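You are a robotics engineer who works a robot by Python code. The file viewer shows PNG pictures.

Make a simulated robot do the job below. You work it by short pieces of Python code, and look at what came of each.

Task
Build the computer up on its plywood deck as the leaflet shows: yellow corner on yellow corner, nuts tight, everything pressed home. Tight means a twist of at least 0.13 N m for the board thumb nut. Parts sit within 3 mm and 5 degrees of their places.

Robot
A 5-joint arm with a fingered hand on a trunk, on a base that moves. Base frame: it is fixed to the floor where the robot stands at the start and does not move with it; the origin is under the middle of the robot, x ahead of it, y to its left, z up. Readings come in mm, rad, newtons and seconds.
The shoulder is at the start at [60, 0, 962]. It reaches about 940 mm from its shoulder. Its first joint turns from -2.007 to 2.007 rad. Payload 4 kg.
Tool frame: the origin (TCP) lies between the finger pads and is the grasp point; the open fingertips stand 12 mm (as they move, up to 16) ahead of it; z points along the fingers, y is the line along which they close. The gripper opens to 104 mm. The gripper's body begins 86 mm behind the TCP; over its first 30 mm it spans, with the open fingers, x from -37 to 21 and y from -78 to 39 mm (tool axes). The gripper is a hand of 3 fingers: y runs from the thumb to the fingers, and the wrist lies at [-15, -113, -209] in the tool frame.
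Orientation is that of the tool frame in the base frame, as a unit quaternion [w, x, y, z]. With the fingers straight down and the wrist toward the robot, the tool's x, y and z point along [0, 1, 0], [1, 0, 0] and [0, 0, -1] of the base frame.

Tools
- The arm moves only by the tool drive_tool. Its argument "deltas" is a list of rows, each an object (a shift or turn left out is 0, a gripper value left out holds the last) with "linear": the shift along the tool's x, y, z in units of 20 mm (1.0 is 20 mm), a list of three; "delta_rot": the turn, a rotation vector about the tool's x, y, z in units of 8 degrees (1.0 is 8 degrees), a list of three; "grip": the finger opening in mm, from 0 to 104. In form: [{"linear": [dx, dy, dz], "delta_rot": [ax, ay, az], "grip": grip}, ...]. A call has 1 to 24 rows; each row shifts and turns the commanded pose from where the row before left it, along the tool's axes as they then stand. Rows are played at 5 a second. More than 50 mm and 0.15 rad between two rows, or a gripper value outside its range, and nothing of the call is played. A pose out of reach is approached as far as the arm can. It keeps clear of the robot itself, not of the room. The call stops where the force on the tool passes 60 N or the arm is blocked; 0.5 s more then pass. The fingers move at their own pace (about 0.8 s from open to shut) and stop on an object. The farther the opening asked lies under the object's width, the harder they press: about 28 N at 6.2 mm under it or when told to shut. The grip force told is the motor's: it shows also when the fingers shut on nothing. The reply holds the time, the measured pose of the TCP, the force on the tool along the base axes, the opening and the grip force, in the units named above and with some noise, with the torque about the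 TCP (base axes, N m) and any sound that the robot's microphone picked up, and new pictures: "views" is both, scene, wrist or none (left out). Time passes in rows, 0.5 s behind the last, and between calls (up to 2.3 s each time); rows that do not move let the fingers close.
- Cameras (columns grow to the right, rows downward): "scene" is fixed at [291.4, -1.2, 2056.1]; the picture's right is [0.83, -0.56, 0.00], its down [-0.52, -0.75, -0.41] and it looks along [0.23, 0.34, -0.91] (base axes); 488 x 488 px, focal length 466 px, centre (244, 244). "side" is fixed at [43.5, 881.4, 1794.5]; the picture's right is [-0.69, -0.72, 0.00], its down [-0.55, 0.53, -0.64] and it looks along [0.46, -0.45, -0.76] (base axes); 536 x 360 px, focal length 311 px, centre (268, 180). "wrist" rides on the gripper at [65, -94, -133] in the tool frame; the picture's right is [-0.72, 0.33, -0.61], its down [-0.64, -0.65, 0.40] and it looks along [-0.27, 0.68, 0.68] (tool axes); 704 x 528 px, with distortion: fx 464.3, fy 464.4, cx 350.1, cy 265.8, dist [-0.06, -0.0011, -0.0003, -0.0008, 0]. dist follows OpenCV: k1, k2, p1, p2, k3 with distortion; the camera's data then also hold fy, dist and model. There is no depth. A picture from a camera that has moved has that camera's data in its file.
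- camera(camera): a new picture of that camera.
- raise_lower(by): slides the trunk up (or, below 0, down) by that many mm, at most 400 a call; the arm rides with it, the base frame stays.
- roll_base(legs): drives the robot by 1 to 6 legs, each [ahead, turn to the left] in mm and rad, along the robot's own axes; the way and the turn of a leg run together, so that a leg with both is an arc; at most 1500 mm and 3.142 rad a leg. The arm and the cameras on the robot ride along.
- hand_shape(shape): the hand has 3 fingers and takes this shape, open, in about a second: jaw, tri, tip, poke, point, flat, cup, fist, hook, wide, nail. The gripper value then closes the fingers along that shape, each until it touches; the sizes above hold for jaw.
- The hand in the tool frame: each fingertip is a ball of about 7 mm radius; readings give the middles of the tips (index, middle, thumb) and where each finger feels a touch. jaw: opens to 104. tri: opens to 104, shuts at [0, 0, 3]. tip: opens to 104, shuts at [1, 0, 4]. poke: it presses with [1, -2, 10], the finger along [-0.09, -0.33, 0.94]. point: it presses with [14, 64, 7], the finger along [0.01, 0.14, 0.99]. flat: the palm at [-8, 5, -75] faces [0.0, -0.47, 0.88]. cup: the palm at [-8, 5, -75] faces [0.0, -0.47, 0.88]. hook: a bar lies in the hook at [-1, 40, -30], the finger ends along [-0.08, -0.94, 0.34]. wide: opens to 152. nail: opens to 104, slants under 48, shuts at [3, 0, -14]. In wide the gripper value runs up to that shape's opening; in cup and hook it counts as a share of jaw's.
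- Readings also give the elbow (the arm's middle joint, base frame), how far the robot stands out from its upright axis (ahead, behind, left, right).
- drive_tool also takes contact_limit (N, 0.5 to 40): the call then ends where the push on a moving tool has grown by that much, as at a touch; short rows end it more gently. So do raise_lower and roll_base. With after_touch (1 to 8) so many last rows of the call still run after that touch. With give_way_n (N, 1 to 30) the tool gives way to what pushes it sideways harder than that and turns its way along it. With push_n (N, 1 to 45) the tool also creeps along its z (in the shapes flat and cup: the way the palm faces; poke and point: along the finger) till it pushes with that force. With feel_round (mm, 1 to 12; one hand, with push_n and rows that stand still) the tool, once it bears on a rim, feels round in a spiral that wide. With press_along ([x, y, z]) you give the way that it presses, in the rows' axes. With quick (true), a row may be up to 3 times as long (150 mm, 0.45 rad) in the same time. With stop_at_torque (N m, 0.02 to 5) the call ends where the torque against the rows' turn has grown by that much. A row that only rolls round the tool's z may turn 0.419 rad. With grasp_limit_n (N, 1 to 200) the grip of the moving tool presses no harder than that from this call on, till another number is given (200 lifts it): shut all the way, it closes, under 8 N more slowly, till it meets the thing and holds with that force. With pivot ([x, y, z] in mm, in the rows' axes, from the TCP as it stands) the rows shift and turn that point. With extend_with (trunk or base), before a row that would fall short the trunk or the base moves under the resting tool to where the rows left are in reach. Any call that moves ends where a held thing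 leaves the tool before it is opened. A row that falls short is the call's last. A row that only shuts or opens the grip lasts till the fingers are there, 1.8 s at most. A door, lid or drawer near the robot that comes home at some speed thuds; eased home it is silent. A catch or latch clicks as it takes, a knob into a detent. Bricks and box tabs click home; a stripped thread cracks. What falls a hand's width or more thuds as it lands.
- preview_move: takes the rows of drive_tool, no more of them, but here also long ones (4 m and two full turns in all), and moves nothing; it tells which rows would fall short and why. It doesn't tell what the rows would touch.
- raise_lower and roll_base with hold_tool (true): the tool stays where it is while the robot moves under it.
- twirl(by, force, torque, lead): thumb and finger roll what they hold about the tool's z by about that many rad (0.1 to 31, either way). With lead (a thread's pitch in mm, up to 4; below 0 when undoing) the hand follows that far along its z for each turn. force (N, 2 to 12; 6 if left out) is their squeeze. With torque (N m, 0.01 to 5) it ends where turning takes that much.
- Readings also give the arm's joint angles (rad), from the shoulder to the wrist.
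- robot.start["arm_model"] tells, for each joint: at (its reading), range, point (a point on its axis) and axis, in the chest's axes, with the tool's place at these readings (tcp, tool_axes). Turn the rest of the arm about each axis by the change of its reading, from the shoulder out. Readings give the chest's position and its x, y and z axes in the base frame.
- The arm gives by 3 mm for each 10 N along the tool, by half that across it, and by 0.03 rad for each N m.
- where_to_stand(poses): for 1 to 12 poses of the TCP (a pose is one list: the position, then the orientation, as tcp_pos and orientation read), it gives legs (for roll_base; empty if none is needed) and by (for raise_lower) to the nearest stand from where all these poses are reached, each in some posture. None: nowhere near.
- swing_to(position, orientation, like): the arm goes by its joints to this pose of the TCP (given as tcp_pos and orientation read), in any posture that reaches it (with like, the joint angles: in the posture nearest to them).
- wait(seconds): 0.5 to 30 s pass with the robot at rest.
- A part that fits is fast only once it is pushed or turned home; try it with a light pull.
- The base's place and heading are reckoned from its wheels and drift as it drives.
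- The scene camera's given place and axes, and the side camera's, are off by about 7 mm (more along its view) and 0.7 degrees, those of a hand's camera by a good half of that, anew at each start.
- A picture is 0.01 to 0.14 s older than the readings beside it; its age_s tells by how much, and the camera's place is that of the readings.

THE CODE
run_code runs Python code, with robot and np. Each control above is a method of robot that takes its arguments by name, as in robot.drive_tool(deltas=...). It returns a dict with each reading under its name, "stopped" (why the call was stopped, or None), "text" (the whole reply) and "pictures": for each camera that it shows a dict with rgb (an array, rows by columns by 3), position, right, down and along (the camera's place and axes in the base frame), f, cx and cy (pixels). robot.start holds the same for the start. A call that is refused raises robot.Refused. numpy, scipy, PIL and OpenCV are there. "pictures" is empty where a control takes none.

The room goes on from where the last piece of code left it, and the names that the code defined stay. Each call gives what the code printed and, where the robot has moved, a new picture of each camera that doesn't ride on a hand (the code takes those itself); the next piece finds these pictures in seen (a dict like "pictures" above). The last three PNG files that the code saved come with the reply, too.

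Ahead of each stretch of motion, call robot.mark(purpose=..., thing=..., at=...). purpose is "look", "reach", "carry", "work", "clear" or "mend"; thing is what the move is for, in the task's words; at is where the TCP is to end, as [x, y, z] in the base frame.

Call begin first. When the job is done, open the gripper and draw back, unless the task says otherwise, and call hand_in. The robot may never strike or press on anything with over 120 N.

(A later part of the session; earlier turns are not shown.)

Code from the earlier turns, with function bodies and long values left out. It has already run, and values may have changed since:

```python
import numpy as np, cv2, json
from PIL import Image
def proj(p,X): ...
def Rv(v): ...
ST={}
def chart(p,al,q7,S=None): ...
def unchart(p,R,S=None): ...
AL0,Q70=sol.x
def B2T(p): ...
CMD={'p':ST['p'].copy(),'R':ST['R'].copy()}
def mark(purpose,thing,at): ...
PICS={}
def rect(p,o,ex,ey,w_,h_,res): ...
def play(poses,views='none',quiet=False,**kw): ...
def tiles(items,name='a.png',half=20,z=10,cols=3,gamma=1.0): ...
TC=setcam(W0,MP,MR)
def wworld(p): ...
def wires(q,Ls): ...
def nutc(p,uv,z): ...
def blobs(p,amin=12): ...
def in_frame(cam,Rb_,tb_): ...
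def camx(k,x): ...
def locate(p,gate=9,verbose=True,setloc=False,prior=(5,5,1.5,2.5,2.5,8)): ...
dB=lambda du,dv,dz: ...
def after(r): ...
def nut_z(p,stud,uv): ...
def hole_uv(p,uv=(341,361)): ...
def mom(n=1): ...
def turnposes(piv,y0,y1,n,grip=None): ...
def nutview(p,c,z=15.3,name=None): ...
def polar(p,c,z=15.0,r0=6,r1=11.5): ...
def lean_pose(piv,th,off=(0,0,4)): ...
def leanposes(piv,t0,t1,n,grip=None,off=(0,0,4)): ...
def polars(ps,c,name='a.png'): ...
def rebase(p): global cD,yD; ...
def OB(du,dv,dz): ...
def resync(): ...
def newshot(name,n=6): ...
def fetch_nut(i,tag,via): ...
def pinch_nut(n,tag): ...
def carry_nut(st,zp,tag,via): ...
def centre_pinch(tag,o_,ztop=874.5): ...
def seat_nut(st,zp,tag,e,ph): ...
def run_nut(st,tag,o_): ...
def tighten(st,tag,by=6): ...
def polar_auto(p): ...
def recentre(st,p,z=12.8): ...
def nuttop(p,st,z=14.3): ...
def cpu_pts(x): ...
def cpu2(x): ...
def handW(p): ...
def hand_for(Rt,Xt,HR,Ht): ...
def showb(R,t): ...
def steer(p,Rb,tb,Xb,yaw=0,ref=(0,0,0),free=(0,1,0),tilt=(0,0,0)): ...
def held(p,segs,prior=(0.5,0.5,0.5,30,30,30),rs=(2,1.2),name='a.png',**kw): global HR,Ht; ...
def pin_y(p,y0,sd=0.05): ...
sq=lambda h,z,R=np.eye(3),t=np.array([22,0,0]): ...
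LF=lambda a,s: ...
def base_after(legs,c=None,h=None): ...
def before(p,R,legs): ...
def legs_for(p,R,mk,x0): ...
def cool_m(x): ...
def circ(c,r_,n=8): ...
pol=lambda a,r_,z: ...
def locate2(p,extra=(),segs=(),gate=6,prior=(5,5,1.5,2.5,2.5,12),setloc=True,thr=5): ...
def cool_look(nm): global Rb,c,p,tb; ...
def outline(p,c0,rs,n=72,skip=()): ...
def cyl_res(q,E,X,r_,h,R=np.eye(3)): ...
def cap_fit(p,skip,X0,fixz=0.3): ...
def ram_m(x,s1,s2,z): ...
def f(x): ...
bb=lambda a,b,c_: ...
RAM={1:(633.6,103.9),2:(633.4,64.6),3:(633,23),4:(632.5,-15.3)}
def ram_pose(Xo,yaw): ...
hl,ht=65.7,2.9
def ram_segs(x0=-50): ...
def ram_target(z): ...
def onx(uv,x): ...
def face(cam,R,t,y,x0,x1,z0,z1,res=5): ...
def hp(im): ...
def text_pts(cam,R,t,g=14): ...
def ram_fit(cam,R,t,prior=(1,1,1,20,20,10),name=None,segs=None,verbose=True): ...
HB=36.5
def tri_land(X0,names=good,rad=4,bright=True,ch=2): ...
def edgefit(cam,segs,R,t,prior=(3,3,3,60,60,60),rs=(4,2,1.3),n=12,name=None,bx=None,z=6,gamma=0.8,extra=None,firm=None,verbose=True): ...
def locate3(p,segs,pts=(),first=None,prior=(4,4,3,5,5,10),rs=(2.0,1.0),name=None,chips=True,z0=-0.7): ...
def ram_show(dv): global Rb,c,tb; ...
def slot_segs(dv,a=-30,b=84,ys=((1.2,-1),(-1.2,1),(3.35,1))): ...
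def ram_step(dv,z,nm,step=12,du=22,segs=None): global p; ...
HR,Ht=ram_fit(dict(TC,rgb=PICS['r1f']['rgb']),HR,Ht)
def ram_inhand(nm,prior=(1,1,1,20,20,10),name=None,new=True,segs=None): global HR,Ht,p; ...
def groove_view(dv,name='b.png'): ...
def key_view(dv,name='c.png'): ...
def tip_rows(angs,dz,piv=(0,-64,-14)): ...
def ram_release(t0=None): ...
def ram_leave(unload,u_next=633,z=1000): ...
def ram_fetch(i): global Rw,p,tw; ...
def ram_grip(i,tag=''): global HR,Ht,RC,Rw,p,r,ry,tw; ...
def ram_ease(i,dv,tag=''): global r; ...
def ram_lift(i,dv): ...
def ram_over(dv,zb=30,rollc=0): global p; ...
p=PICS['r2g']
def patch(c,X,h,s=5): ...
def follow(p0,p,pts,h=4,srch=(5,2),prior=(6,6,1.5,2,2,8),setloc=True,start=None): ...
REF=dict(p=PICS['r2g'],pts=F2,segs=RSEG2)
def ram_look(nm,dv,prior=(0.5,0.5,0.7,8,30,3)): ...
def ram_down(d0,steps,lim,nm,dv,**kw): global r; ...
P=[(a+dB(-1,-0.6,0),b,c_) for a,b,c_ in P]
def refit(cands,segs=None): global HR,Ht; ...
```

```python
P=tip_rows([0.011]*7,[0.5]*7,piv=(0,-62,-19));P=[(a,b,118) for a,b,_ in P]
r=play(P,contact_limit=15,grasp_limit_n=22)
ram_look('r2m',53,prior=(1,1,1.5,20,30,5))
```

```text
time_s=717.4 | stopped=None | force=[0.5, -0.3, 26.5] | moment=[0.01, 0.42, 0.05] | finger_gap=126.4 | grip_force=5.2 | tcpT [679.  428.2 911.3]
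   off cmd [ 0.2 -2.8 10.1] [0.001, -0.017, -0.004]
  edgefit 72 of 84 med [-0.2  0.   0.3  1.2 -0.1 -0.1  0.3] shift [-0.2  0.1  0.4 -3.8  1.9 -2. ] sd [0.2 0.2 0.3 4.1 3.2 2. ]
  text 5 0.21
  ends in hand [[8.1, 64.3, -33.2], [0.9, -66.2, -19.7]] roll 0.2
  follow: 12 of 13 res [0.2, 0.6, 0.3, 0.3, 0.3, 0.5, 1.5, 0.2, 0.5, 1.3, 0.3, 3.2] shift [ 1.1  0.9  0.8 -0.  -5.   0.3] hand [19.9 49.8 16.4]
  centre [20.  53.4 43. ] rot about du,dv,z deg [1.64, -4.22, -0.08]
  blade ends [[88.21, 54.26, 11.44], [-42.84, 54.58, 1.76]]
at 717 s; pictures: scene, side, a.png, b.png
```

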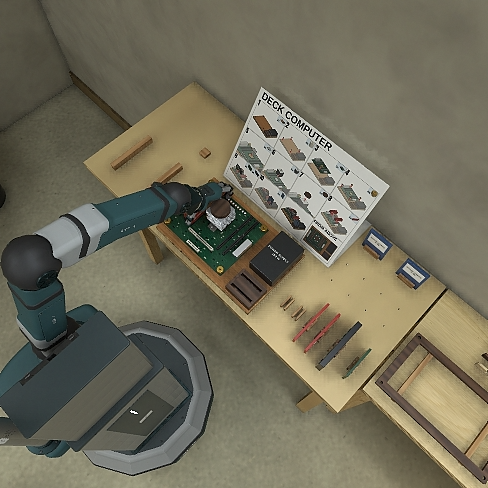

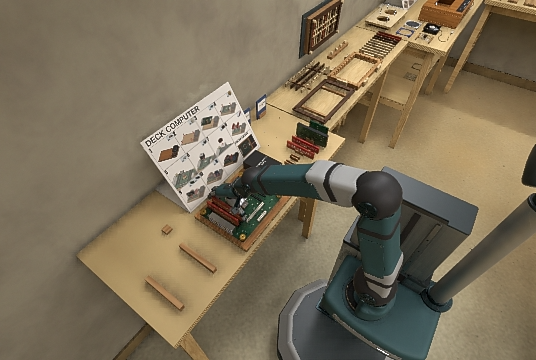

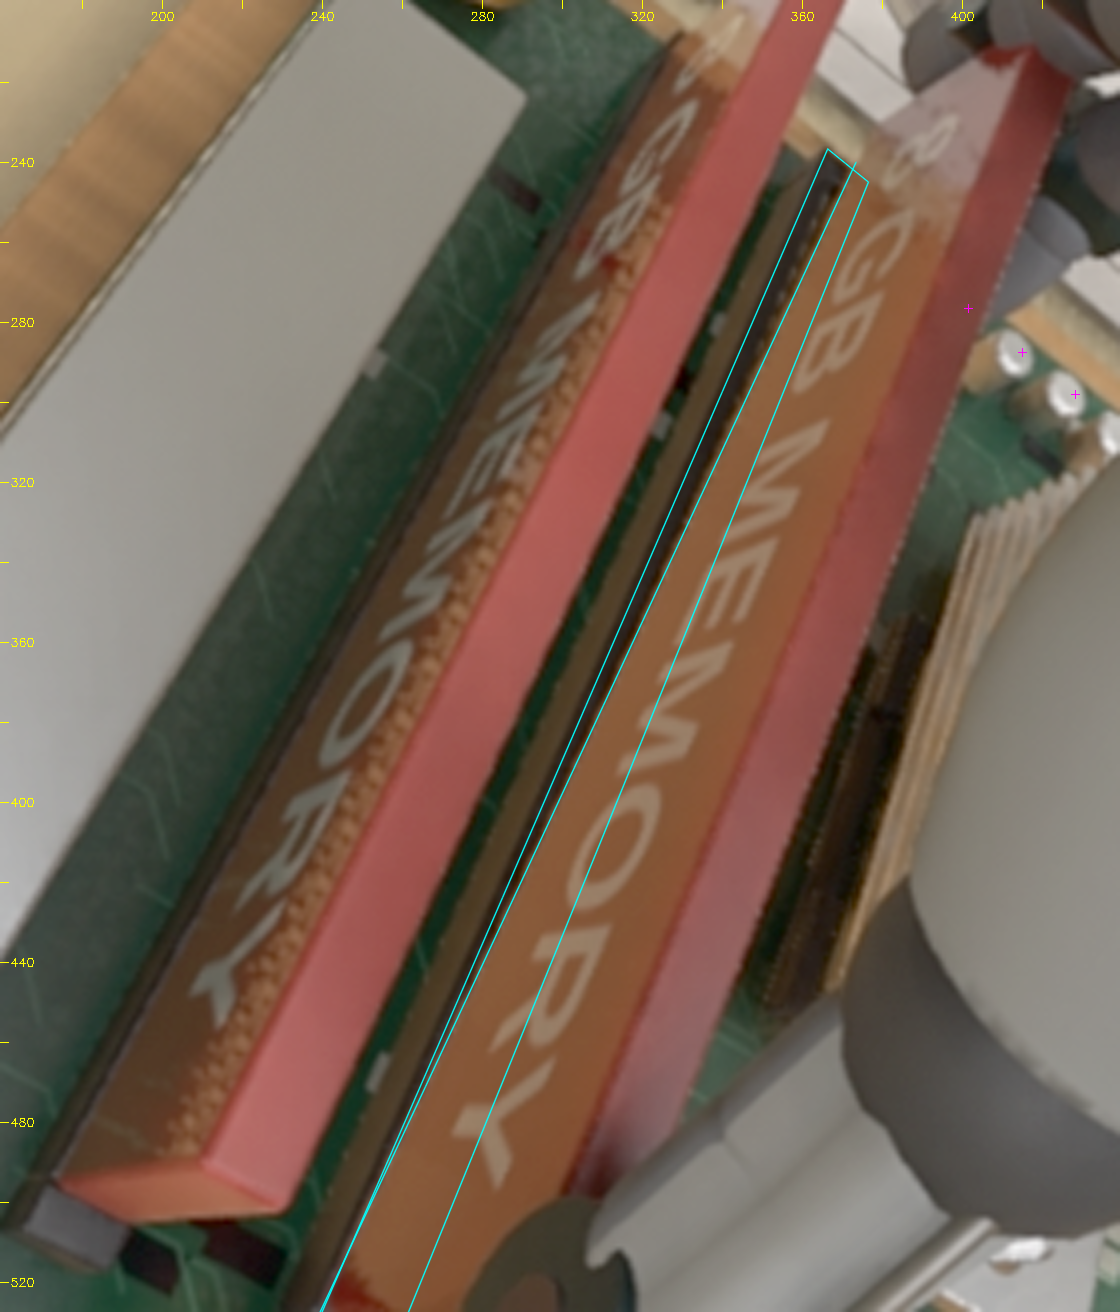

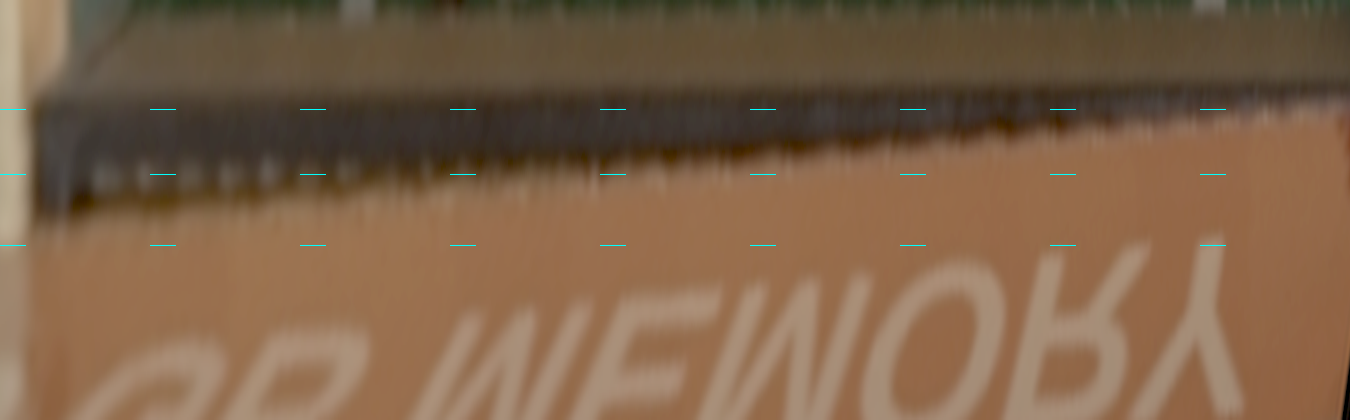

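```python
ims=[]
for nm in ['r2h','r2i','r2j','r2k','r2l','r2m']:
    c=PICS[nm]['bcam'];im=rect(c,np.array([60,53+4,6.6]),np.array([-1.,0,0]),np.array([0,-1.,0]),75,7,18);ims.append((255*(im/255.)**0.6).astype(np.uint8))
    cv2.putText(ims[-1],nm,(5,20),0,0.7,(0,255,255),2)
    for du in(33.8,10): cv2.line(ims[-1],(int((60-du)*18),0),(int((60-du)*18),12),(0,255,255),2)
Image.fromarray(np.vstack(ims)).save('a.png')
print([k for k in PICS if k[0]=='r'])
```

```text
['r1a', 'r1b', 'r1c', 'r1d', 'r1e', 'r1f', 'r1g', 'r1h', 'r1i', 'r1j', 'r1k', 'r1l', 'r1m', 'r1n', 'r2a', 'r2b', 'r2x', 'r2bx', 'r2cx', 'r2dx', 'r2f', 'r2g', 'r2h', 'r2i', 'r2j', 'r2k', 'r2l', 'r2m']
at 717 s; pictures: a.png
```

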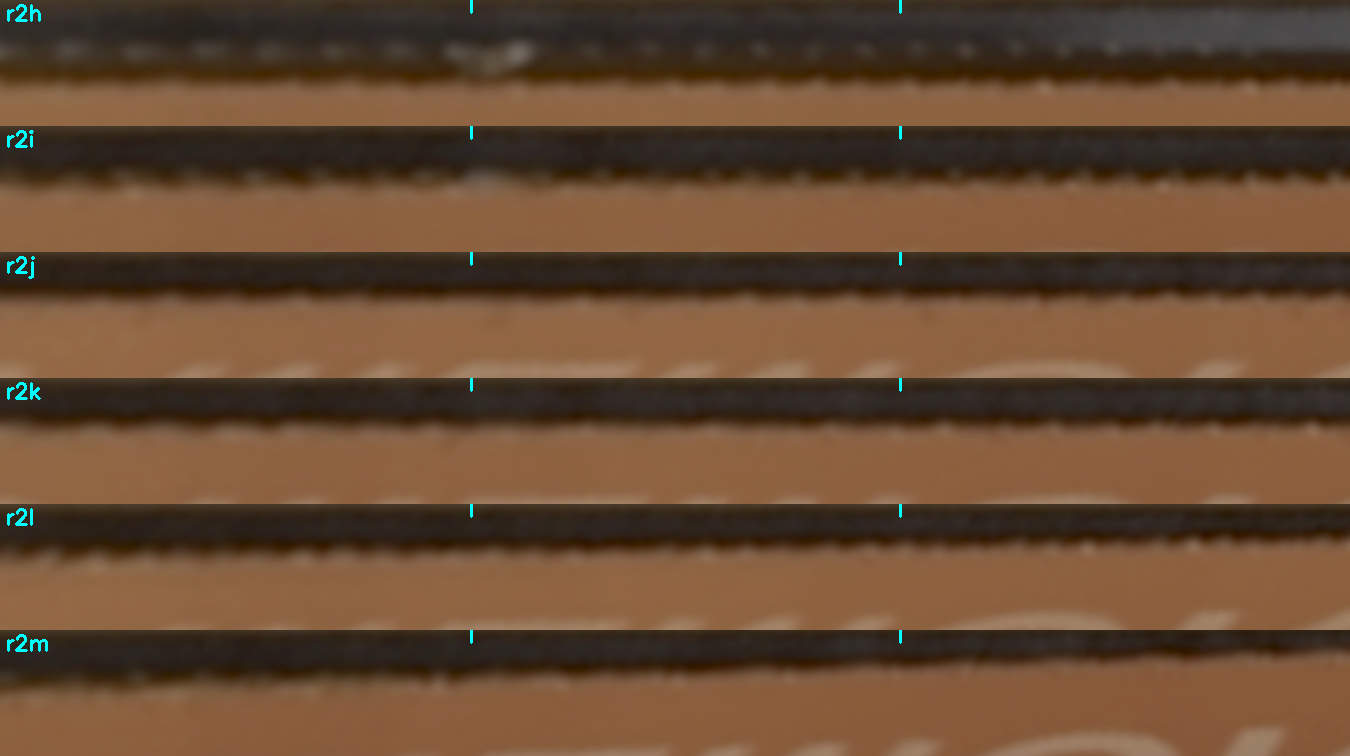

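```python
print(RAM,HB,hl,ht)
ims=[cv2.resize(PICS[n]['rgb'],None,fx=0.7,fy=0.7) for n in['r1a','r2a','r2x','r2dx','co1','co2','sp4a','cpu5','wide0']]
Image.fromarray(np.vstack([np.hstack(ims[i:i+3]) for i in(0,3,6)])).save('a.png')
for n in['r1a','r2a','r2x','r2dx','co1','co2','sp4a','cpu5','wide0','cap6']: print(n,B2T(wworld(PICS[n])['position']))
```

```text
{1: (633.6, 103.9), 2: (633.4, 64.6), 3: (633, 23), 4: (632.5, -15.3)} 36.5 65.7 2.9
r1a [ 543.7  172.7 1070.4]
r2a [ 543.2  132.8 1066.6]
r2x [ 541.3  130.9 1059.2]
r2dx [ 532.6  130.9 1030.7]
co1 [ 567.6  178.6 1168.1]
co2 [ 700.3   12.8 1098.9]
sp4a [ 460.   -33.2 1083.8]
cpu5 [ 522.2  321.  1034.1]
wide0 [ 541.4  387.9 1144. ]
cap6 [ 541.3  388.3 1143.8]
at 717 s; pictures: a.png
```

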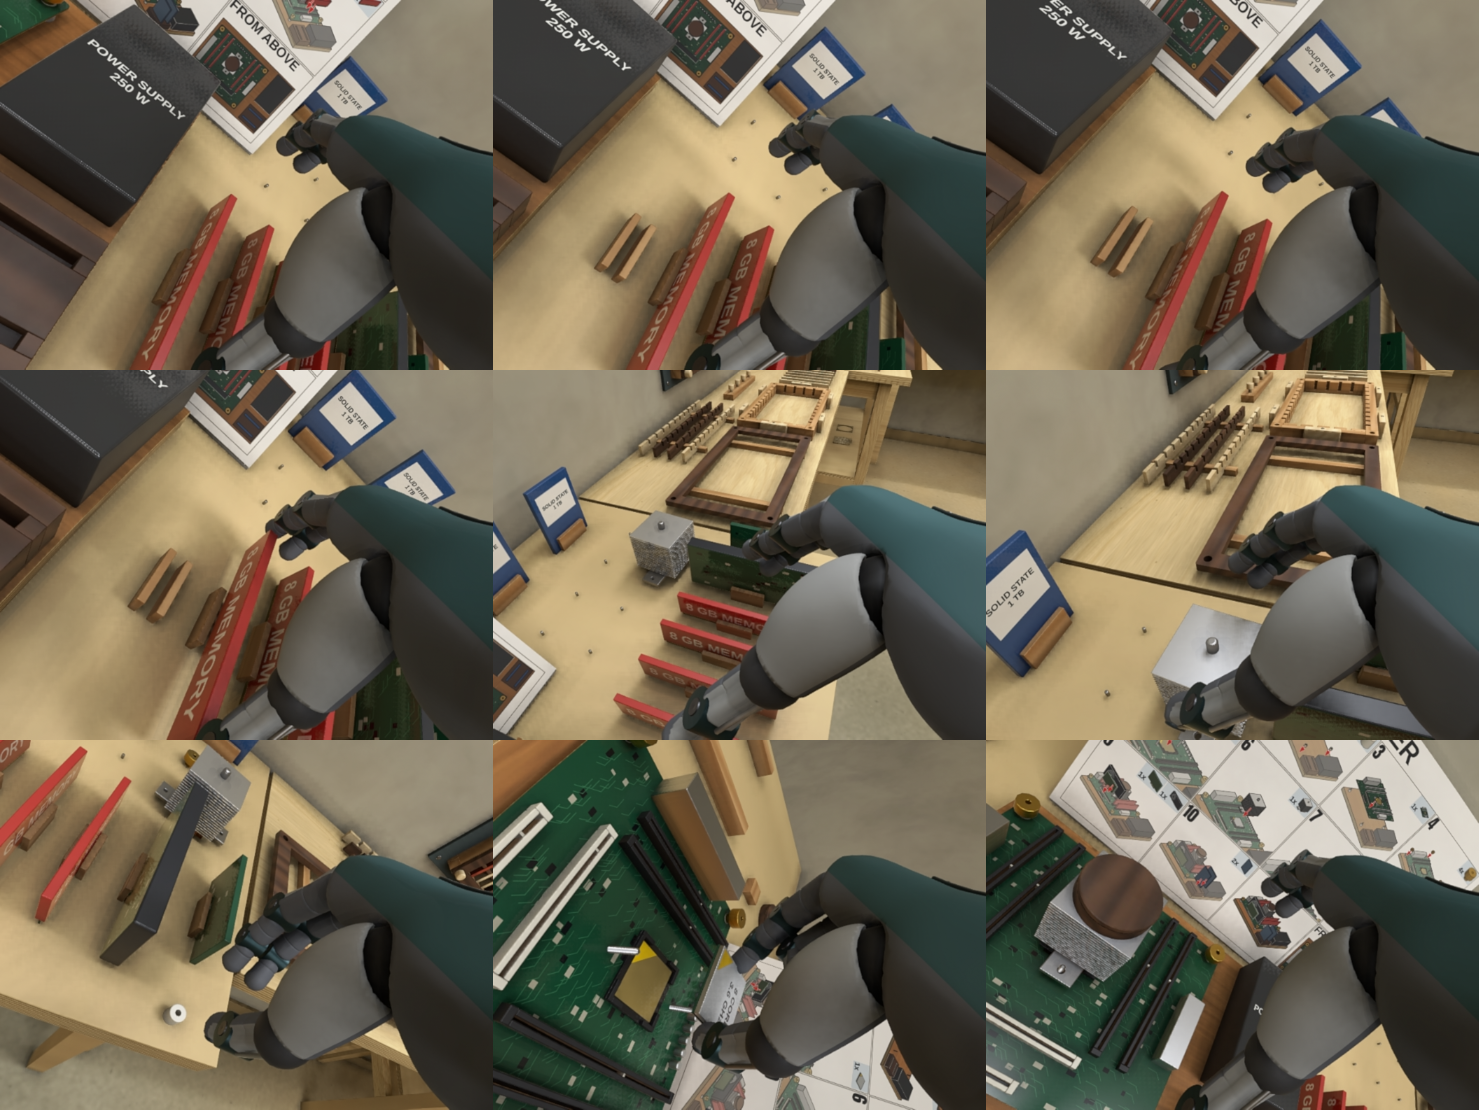

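```python
def crop(nm,b,z,g=0.7):
    im=PICS[nm]['rgb'][b[1]:b[3],b[0]:b[2]];return (255*(cv2.resize(im,None,fx=z,fy=z,interpolation=cv2.INTER_LANCZOS4)/255.)**g).astype(np.uint8)
Image.fromarray(crop('sp4a',(0,0,380,350),3.5)).save('a.png')
Image.fromarray(np.hstack([crop(n,(220,220,400,528),3.6,0.6) for n in('r1e','r2f')])).save('b.png')
Image.fromarray(np.hstack([crop(n,(220,220,400,528),3.6,0.6) for n in('r1f','r2g')])).save('c.png')
```

```text
at 717 s; pictures: a.png, b.png, c.png
```

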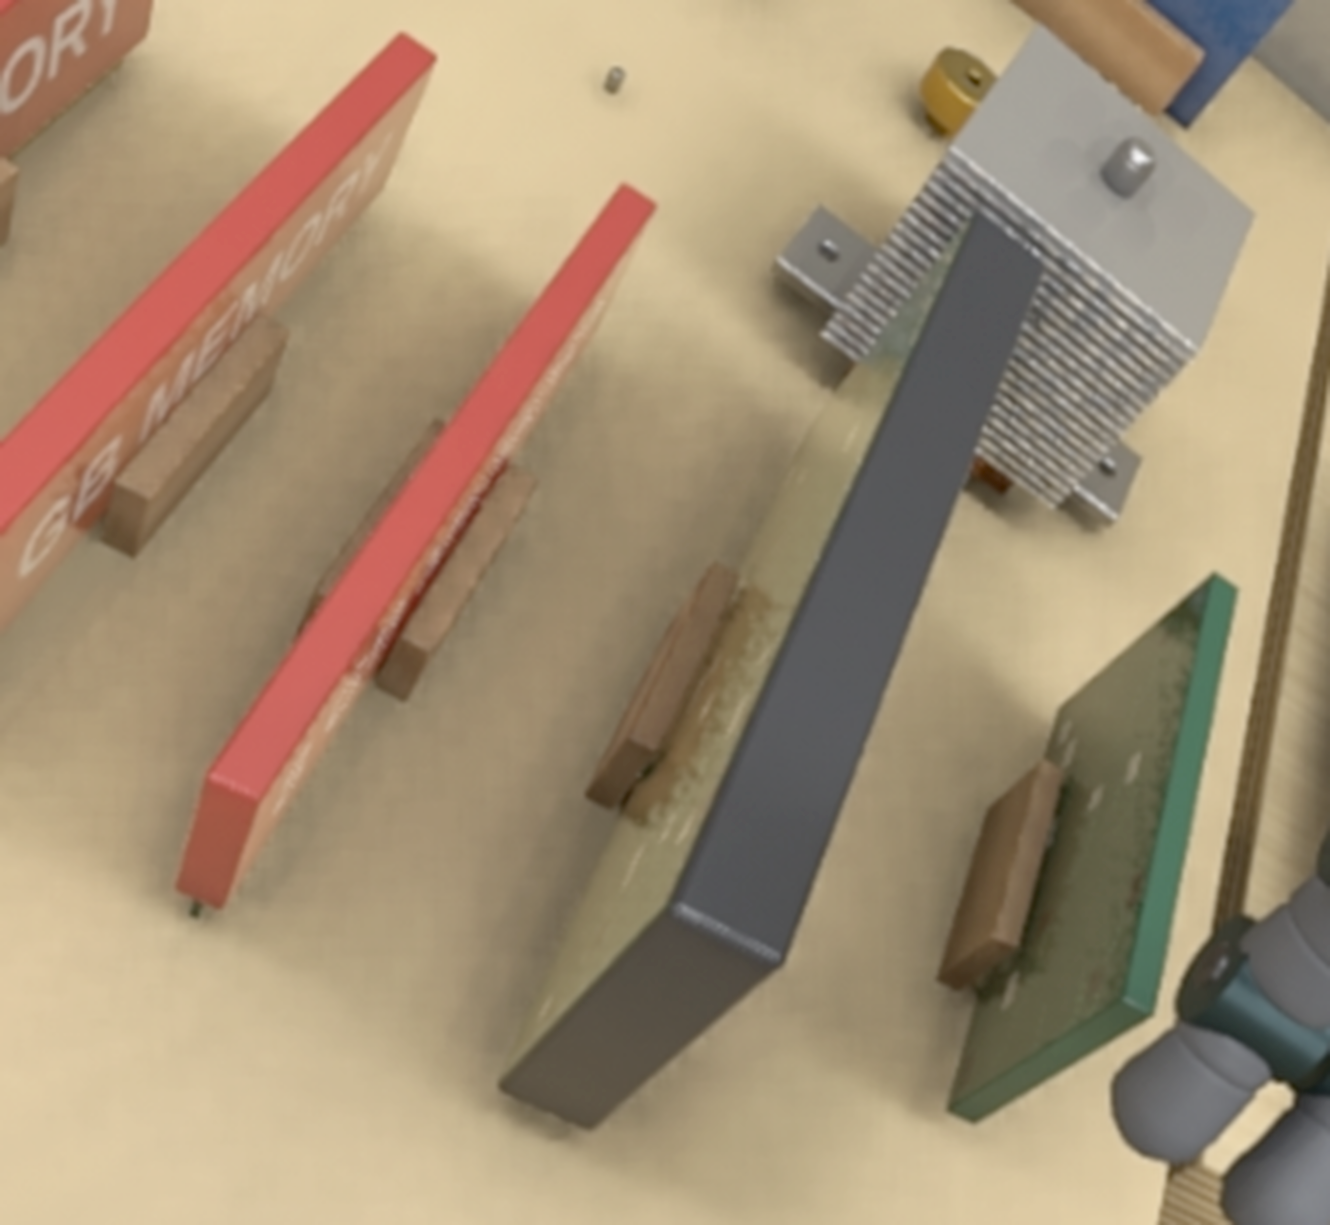

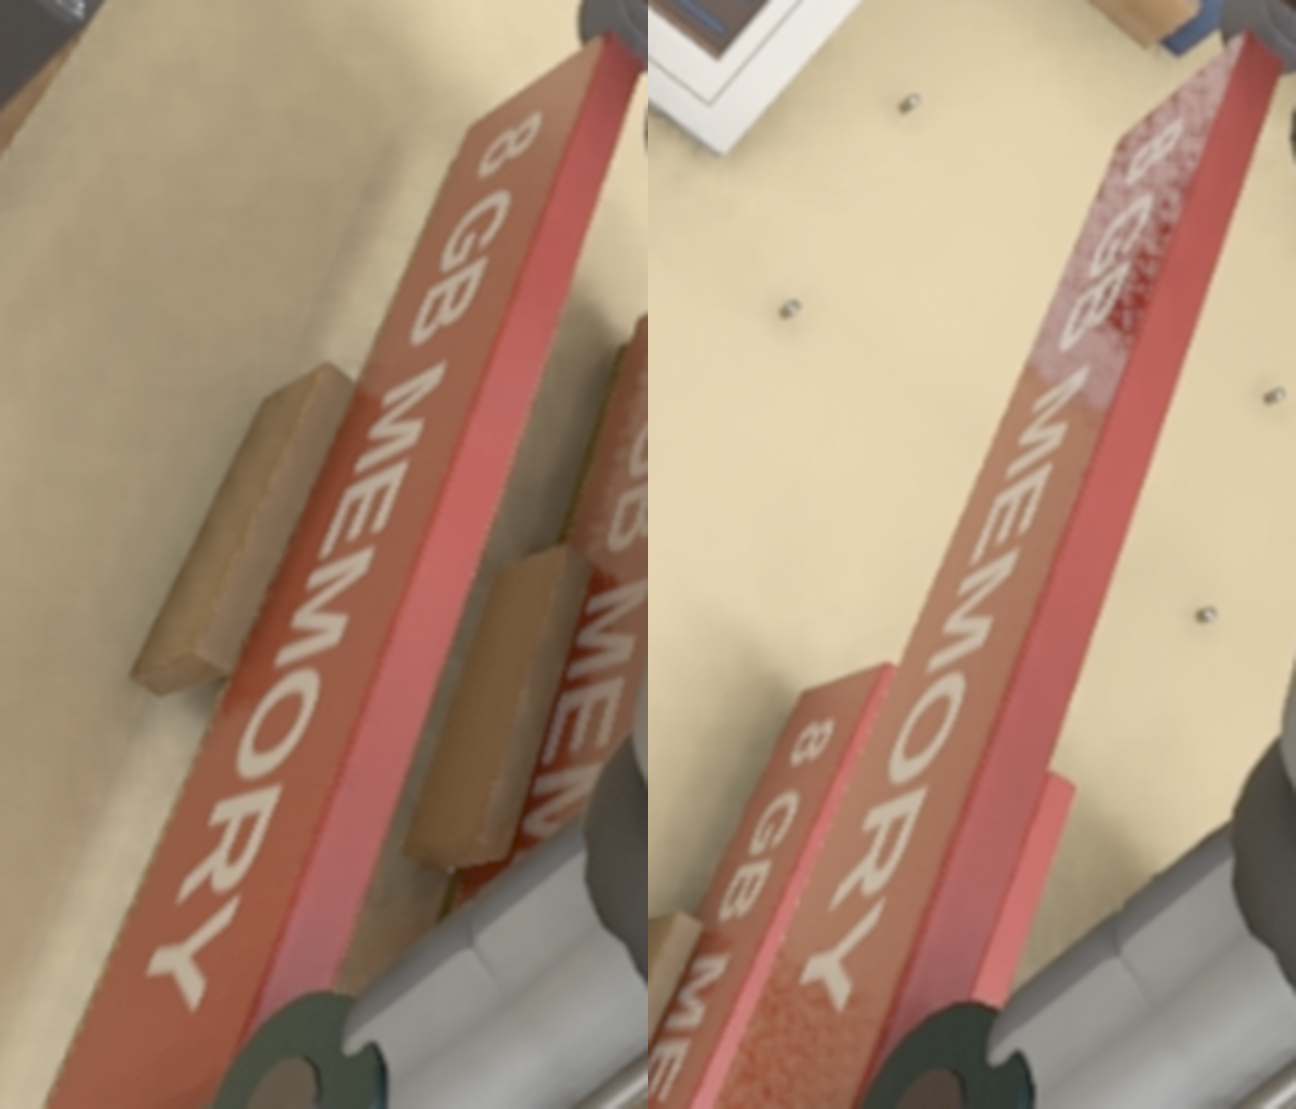

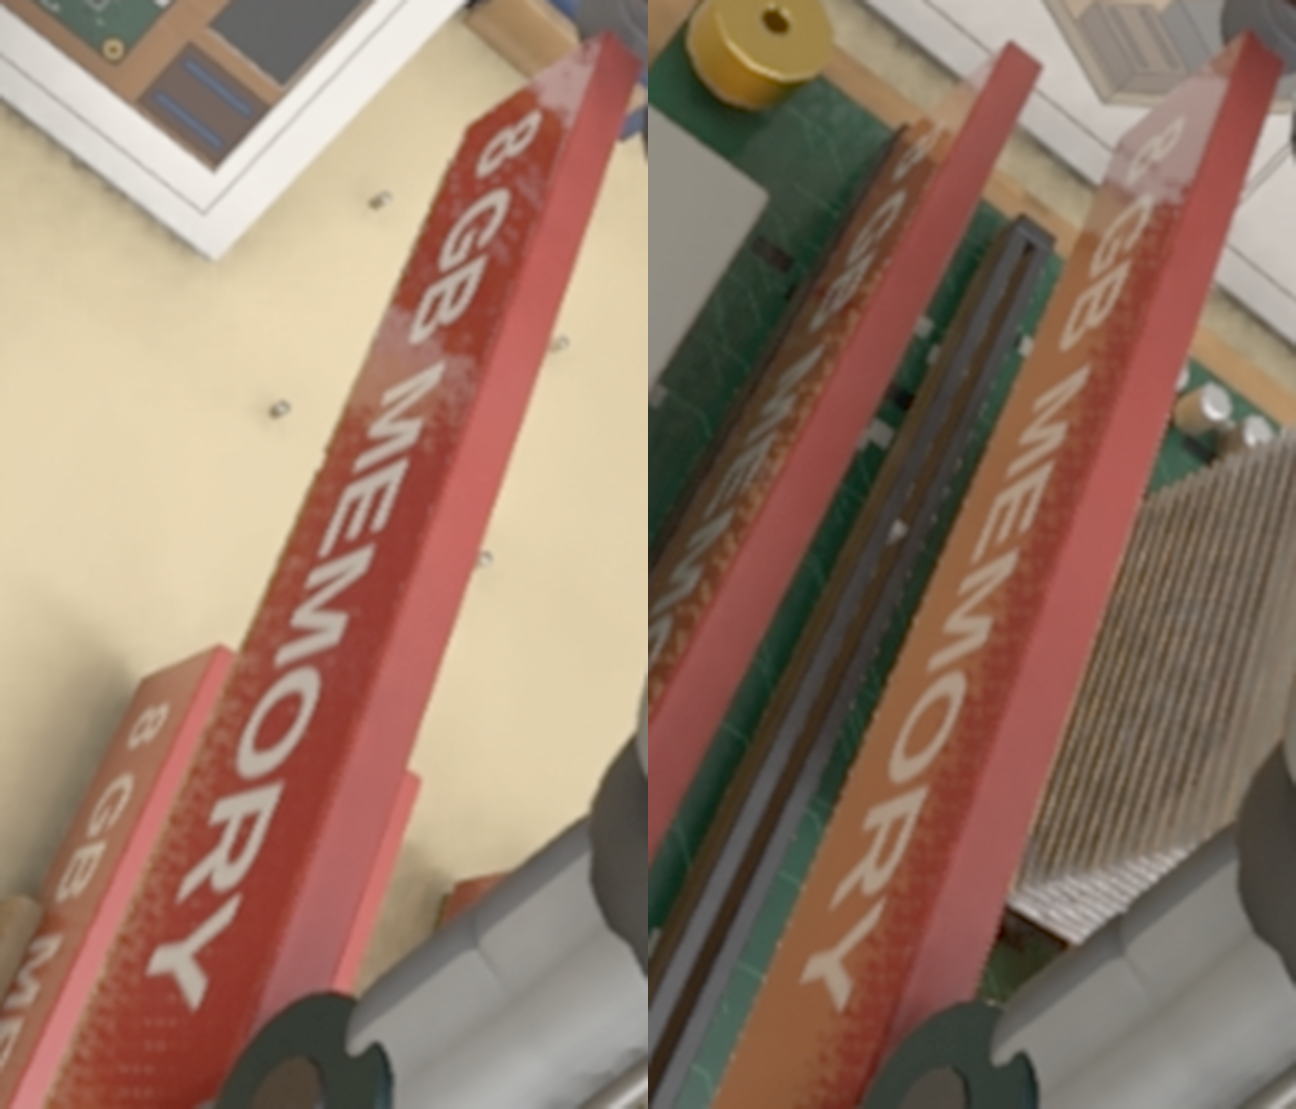

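```python
print(PICS['r1k'].keys())
ims=[]
for nm in ['r1h','r1i','r1j','r1k','r1l','r1m','r1n']:
    q=PICS[nm]
    if 'bcam' not in q: print(nm,'no');continue
    c=q['bcam'];im=rect(c,np.array([95,76+7,6.6]),np.array([-1.,0,0]),np.array([0,-1.,0]),135,11,10);im=cv2.resize((255*(im/255.)**0.5).astype(np.uint8),None,fx=1,fy=1.5)
    cv2.putText(im,nm,(5,20),0,0.7,(0,255,255),2);ims.append(im)
    for y in(3.35,1.2,-1.2):
        for x0 in range(0,1350,150): cv2.line(im,(x0,int((7-y)*15)),(x0+25,int((7-y)*15)),(0,255,255))
    print(nm,q['bp'],q.get('force'))
Image.fromarray(np.vstack(ims)).save('a.png')
```

```text
dict_keys(['position', 'right', 'down', 'along', 'f', 'cx', 'cy', 'fy', 'dist', 'model', 'age_s', 'rgb', 'sd', 'tp', 'tR', 'cp', 'cR', 'tips', 'LOC', 'bcam', 'bR', 'bp'])
r1h [20.2 71.8 35.1] None
r1i [18.6 71.2 35.4] None
r1j [19.  71.4 34.2] None
r1k [19.1 70.5 30.4] None
r1l [18.5 72.4 26.3] None
r1m [17.7 73.7 23.4] None
r1n no
at 717 s; pictures: a.png
```

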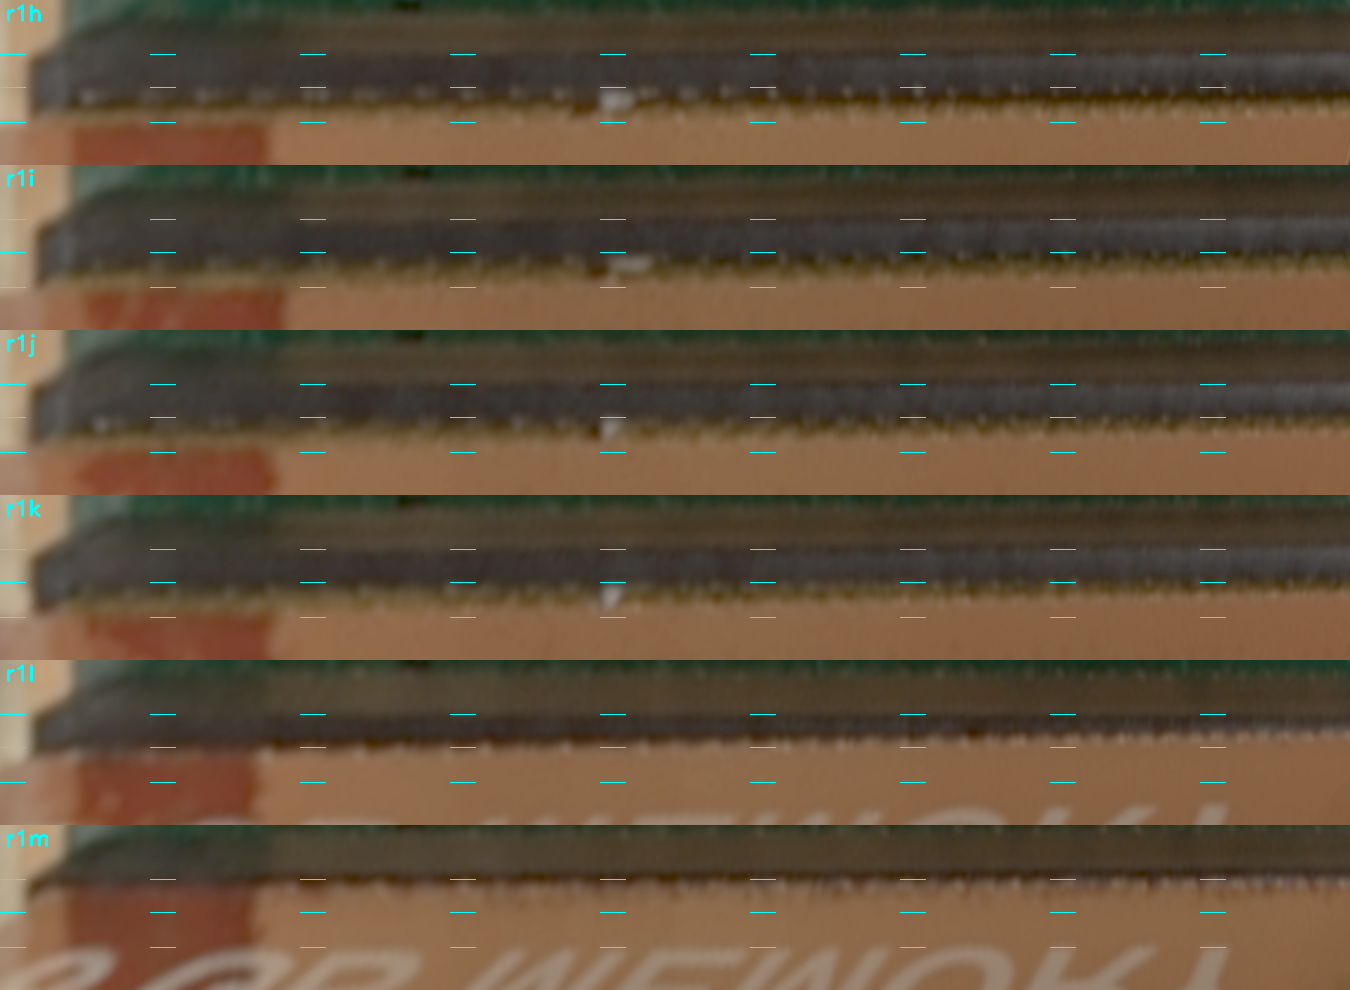

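```python
ok=[n for n in PICS if 'bcam' in PICS[n]];print(ok)
T=[]
for n in ok:
    c=PICS[n]['bcam']
    for dv in(53,-53):
        X=np.array([33.8,dv,6.6]);uv=proj(c,X);d=X-c['position']
        if d@c['along']>0.7*np.linalg.norm(d) and 20<uv[0]<684 and 20<uv[1]<508 and n[0]!='r': T.append((n,dv,uv,np.round(d)))
for t_ in T: print(t_)
```

```text
['nFRa', 'nFRb', 'nFRc', 'nFRd', 'nFRe', 'nFRf', 'nFRg', 'nFRh', 'nFRi', 'nFRj', 'nFRk', 'nFRl', 'nFRm', 'nFRn', 'nFRo', 'nFRp', 'nFRq', 'nFRr', 'n2c', 'n2d', 'n2e', 'n2f', 'n2g', 'n3c', 'n3d', 'n3e', 'n3e2', 'n3e3', 'n3e4', 'n3e5', 'n3f', 'n3g', 'tmp2', 'n4c', 'n4d', 'n4e', 'n4f', 'n4g', 'n4g4', 'n4g5', 'n4h', 'n4g6', 'cpu5', 'cpu6', 'cpu7', 'cpu8', 'cpu9', 'cpu10', 'cpu11', 'cpu12', 'co6', 'co7', 'co8', 'co9', 'cap3', 'cap4', 'cap5', 'cap6', 'wide0', 'r1g', 'r1h', 'r1i', 'r1j', 'r1k', 'r1l', 'r1m', 'r2g', 'r2h', 'r2i', 'r2j', 'r2k', 'r2l', 'r2m']
('nFRa', 53, array([289.8,  72.2]), array([ 233.,  133., -171.]))
('nFRa', -53, array([378.9, 213. ]), array([ 233.,   27., -171.]))
('nFRb', 53, array([294.5,  55. ]), array([ 230.,  133., -158.]))
('nFRb', -53, array([388.3, 200.7]), array([ 230.,   27., -158.]))
('nFRc', 53, array([298.6,  48.4]), array([ 230.,  134., -152.]))
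('nFRc', -53, array([393.7, 195.9]), array([ 230.,   28., -152.]))
('nFRd', 53, array([306.4,  44.2]), array([ 233.,  133., -148.]))
('nFRd', -53, array([402.1, 192. ]), array([ 233.,   27., -148.]))
('nFRe', 53, array([308.,  42.]), array([ 233.,  133., -146.]))
('nFRe', -53, array([404.2, 190.4]), array([ 233.,   27., -146.]))
('nFRf', 53, array([309.1,  40.8]), array([ 232.,  133., -145.]))
('nFRf', -53, array([405.6, 189.7]), array([ 232.,   27., -145.]))
('nFRg', 53, array([310.2,  37.1]), array([ 232.,  133., -142.]))
('nFRg', -53, array([407.9, 187.1]), array([ 232.,   27., -142.]))
('nFRh', 53, array([261.7,  30.8]), array([ 223.,  130., -148.]))
('nFRh', -53, array([385.2, 168.7]), array([ 223.,   24., -148.]))
('nFRi', 53, array([309.4,  38.2]), array([ 231.,  133., -144.]))
('nFRi', -53, array([406.1, 188.1]), array([ 231.,   27., -144.]))
('nFRj', 53, array([311.3,  33.8]), array([ 230.,  133., -141.]))
('nFRj', -53, array([409. , 185.2]), array([ 230.,   27., -141.]))
('nFRk', 53, array([138.3,  73.7]), array([ 212.,  136., -157.]))
('nFRk', -53, array([312.6, 154.1]), array([ 212.,   30., -157.]))
('nFRl', 53, array([102.7, 106.1]), array([ 211.,  142., -157.]))
('nFRl', -53, array([286.2, 160.3]), array([ 211.,   36., -157.]))
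('nFRm', 53, array([ 69.8, 169.4]), array([ 217.,  154., -155.]))
('nFRm', -53, array([255.1, 181.4]), array([ 217.,   48., -155.]))
('nFRn', 53, array([427. , 123.9]), array([ 263.,  159., -112.]))
('nFRn', -53, array([440.3, 279.1]), array([ 263.,   53., -112.]))
('nFRo', 53, array([122.6,  96.9]), array([ 205.,  133., -159.]))
('nFRo', -53, array([303.5, 169.4]), array([ 205.,   27., -159.]))
('nFRp', 53, array([298.5,  56.6]), array([ 233.,  131., -159.]))
('nFRp', -53, array([391.1, 201.5]), array([ 233.,   25., -159.]))
('nFRq', 53, array([312.3,  35.1]), array([ 232.,  132., -141.]))
('nFRq', -53, array([409.3, 186. ]), array([ 232.,   26., -141.]))
('nFRr', 53, array([311.7,  36.9]), array([ 233.,  131., -142.]))
('nFRr', -53, array([408.7, 187.5]), array([ 233.,   25., -142.]))
('n3c', -53, array([124. , 360.2]), array([  57.,   10., -160.]))
('n3d', -53, array([115. , 349.1]), array([  56.,   14., -156.]))
('n3e', -53, array([116.4, 343. ]), array([  56.,   15., -152.]))
('n3e2', -53, array([116.4, 343. ]), array([  56.,   15., -152.]))
('n3e3', -53, array([116.9, 350.7]), array([  55.,   13., -154.]))
('n3e4', -53, array([125., 342.]), array([  57.,   14., -148.]))
('n3e5', -53, array([124.7, 341.2]), array([  57.,   14., -147.]))
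('n3f', -53, array([128.6, 334.8]), array([  57.,   14., -142.]))
('n3g', -53, array([127.9, 338.3]), array([  55.,   14., -141.]))
('tmp2', 53, array([524.4, 411.8]), array([ 232.,  -36., -141.]))
('n4c', 53, array([499.1, 422.2]), array([ 231.,  -37., -158.]))
('n4d', 53, array([501.4, 418.6]), array([ 231.,  -36., -155.]))
('n4e', 53, array([516.7, 414.1]), array([ 233.,  -35., -146.]))
('n4f', 53, array([523.8, 413.2]), array([ 232.,  -35., -141.]))
('n4g', 53, array([523.6, 415.4]), array([ 232.,  -37., -143.]))
('n4g4', 53, array([525.1, 413.7]), array([ 231.,  -38., -141.]))
('n4g5', 53, array([523.5, 412.8]), array([ 230.,  -38., -142.]))
('n4h', 53, array([525.6, 413.9]), array([ 232.,  -37., -141.]))
('n4g6', 53, array([523.6, 415.4]), array([ 232.,  -37., -143.]))
('cpu5', 53, array([281.9, 267.5]), array([ 160.,  122., -133.]))
('cpu5', -53, array([186.7, 478.3]), array([ 160.,   16., -133.]))
('cpu6', 53, array([365.7, 271.6]), array([160., 122., -83.]))
('cpu7', 53, array([369.4, 275.6]), array([160., 123., -78.]))
('cpu8', 53, array([367.6, 277.7]), array([161., 122., -79.]))
('cpu9', 53, array([370.6, 281.9]), array([165., 124., -78.]))
('cpu10', 53, array([371.7, 286.4]), array([168., 124., -78.]))
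('cpu11', 53, array([371.4, 287.9]), array([169., 124., -77.]))
('cpu12', 53, array([285.2, 268.5]), array([ 172.,  134., -134.]))
('cpu12', -53, array([192.7, 461.9]), array([ 172.,   28., -134.]))
('co6', 53, array([302.4, 404.9]), array([ 110.,   86., -243.]))
('co6', -53, array([486.6, 470.7]), array([ 110.,  -20., -243.]))
('co7', 53, array([259.6, 385.8]), array([ 103.,  101., -212.]))
('co7', -53, array([458.8, 454.3]), array([ 103.,   -5., -212.]))
('co8', 53, array([255. , 375.1]), array([ 104.,  102., -199.]))
('co8', -53, array([462.2, 445.1]), array([ 104.,   -4., -199.]))
('co9', 53, array([254.5, 374.4]), array([ 105.,  103., -197.]))
('co9', -53, array([462.4, 443.7]), array([ 105.,   -3., -197.]))
('cap3', 53, array([165.9, 320.7]), array([ 111.,   -3., -231.]))
('cap3', -53, array([309.5, 449.4]), array([ 111., -109., -231.]))
('cap4', 53, array([174.5, 322.3]), array([ 110.,   -5., -223.]))
('cap4', -53, array([321.1, 454.1]), array([ 110., -111., -223.]))
('cap5', 53, array([182.6, 316.5]), array([ 109.,   -6., -211.]))
('cap5', -53, array([333.5, 453.3]), array([ 109., -112., -211.]))
('cap6', 53, array([ 73.8, 207.3]), array([ 140.,   55., -243.]))
('cap6', -53, array([232.1, 322.1]), array([ 140.,  -51., -243.]))
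('wide0', 53, array([ 73.4, 206.7]), array([ 140.,   55., -243.]))
('wide0', -53, array([231.7, 321.6]), array([ 140.,  -51., -243.]))
at 717 s; pictures: none, as the robot has not moved
```

```python
tl=[]
for n,dv in[('cpu5',53),('cpu5',-53),('cpu11',53),('n3g',-53),('co9',-53),('nFRn',-53)]:
    q=PICS[n];c=q['bcam'];uv=proj(c,[33.8,dv,6.6])
    L=wires(c,[np.array([[20,dv+y,6.6],[48,dv+y,6.6]]) for y in(3.35,-3.35)]+[np.array([[33.8,dv,6.6],[33.8,dv,3.6]])])
    tl.append((q,uv,L,[]))
tiles(tl,name='a.png',half=14,z=16,cols=3,gamma=0.5)
```

```text
at 717 s; pictures: a.png
```

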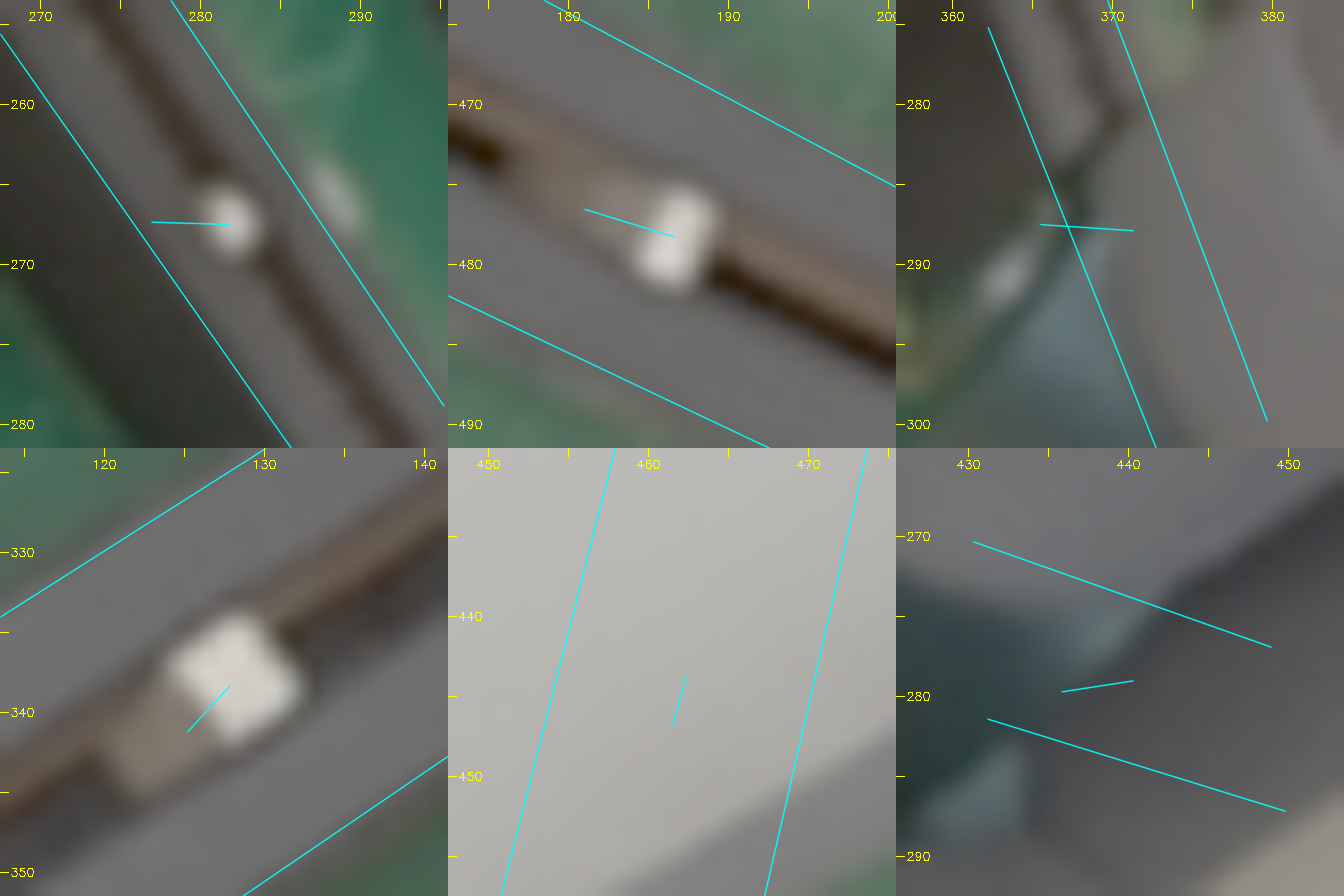

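```python
mark('mend','memory stick',OB(22,51,60))
q7=unchart(CMD['p'],CMD['R'])[1];print(AL0,unchart(CMD['p'],CMD['R']))
p0=ST['p'].copy()
p1=p0+[0,0,1];R1=chart(p1,AL0+0.5*(unchart(CMD['p'],CMD['R'])[0]-AL0),q7)[0]
p2=p0+dB(1,1.2,22);p3=p0+dB(1.5,1.5,45)
r=play([(p1,R1,148),(p1+[0,0,3],R1,148),(p2,chart(p2,AL0,q7)[0],148),(p3,chart(p3,AL0,q7)[0],148),(p3,chart(p3,AL0,q7)[0],100)],grasp_limit_n=200)
print(r['fingertips'])
p=newshot('r2n',6);follow(REF['p'],p,REF['pts'])
def tipsB(): return np.array([p['bp']+p['bR']@np.array(t_) for t_ in p['tips']])
print(p['tips'],tipsB())
refit([((21,54.3,43),-4,0)]);ram_show(53)
```

```text
2.495843705526532 (np.float64(2.54984125533054), np.float64(0.06652512743703276), np.float64(-0.0008471035133341449), np.float64(0.16275295239707666))
time_s=720.3 | stopped=None | force=[0.2, -0.6, 0.1] | moment=[-0.01, 0.02, 0.01] | finger_gap=99.1 | grip_force=0.1 | tcpT [678.7 428.5 953.8]
   off cmd [-1.5 -1.5 -2.5] [-0.002, 0.001, -0.002]
[[5.9, 56.5, 3.5], [-11.0, 57.7, 4.1], [0.3, -56.5, 1.9]]
  follow: 13 of 13 res [0.5, 0.2, 0.6, 0.1, 1.7, 0.3, 0.2, 0.4, 0.4, 0.4, 1.1, 0.2, 0.2] shift [-1.1 -0.8  0.6  0.  -0.7  0.6] hand [18.8 48.7 58.5]
[[5.9, 56.5, 3.5], [-11.0, 57.7, 4.1], [0.3, -56.5, 1.9]] [[ 75.5  51.7  55.1]
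 [ 75.8  34.8  53.8]
 [-37.6  52.2  56.7]]
  edgefit 80 of 84 med [-0.4 -0.1  0.   0.1 -0.1 -0.4 -0.1] shift [ 0.   0.  -0.1  2.4  0.3  0.8] sd [0.2 0.2 0.4 4.8 3.3 1.9]
  text 6 0.09
  centre [19.7 53.2 43.5] rot about du,dv,z deg [1.53, -4.06, 0.0]
  centre [19.7 53.2 43.5] rot about du,dv,z deg [1.53, -4.06, 0.0]
  blade ends [[87.83, 54.15, 11.76], [-43.24, 54.26, 2.46]]
at 720 s; pictures: scene, side, a.png
```

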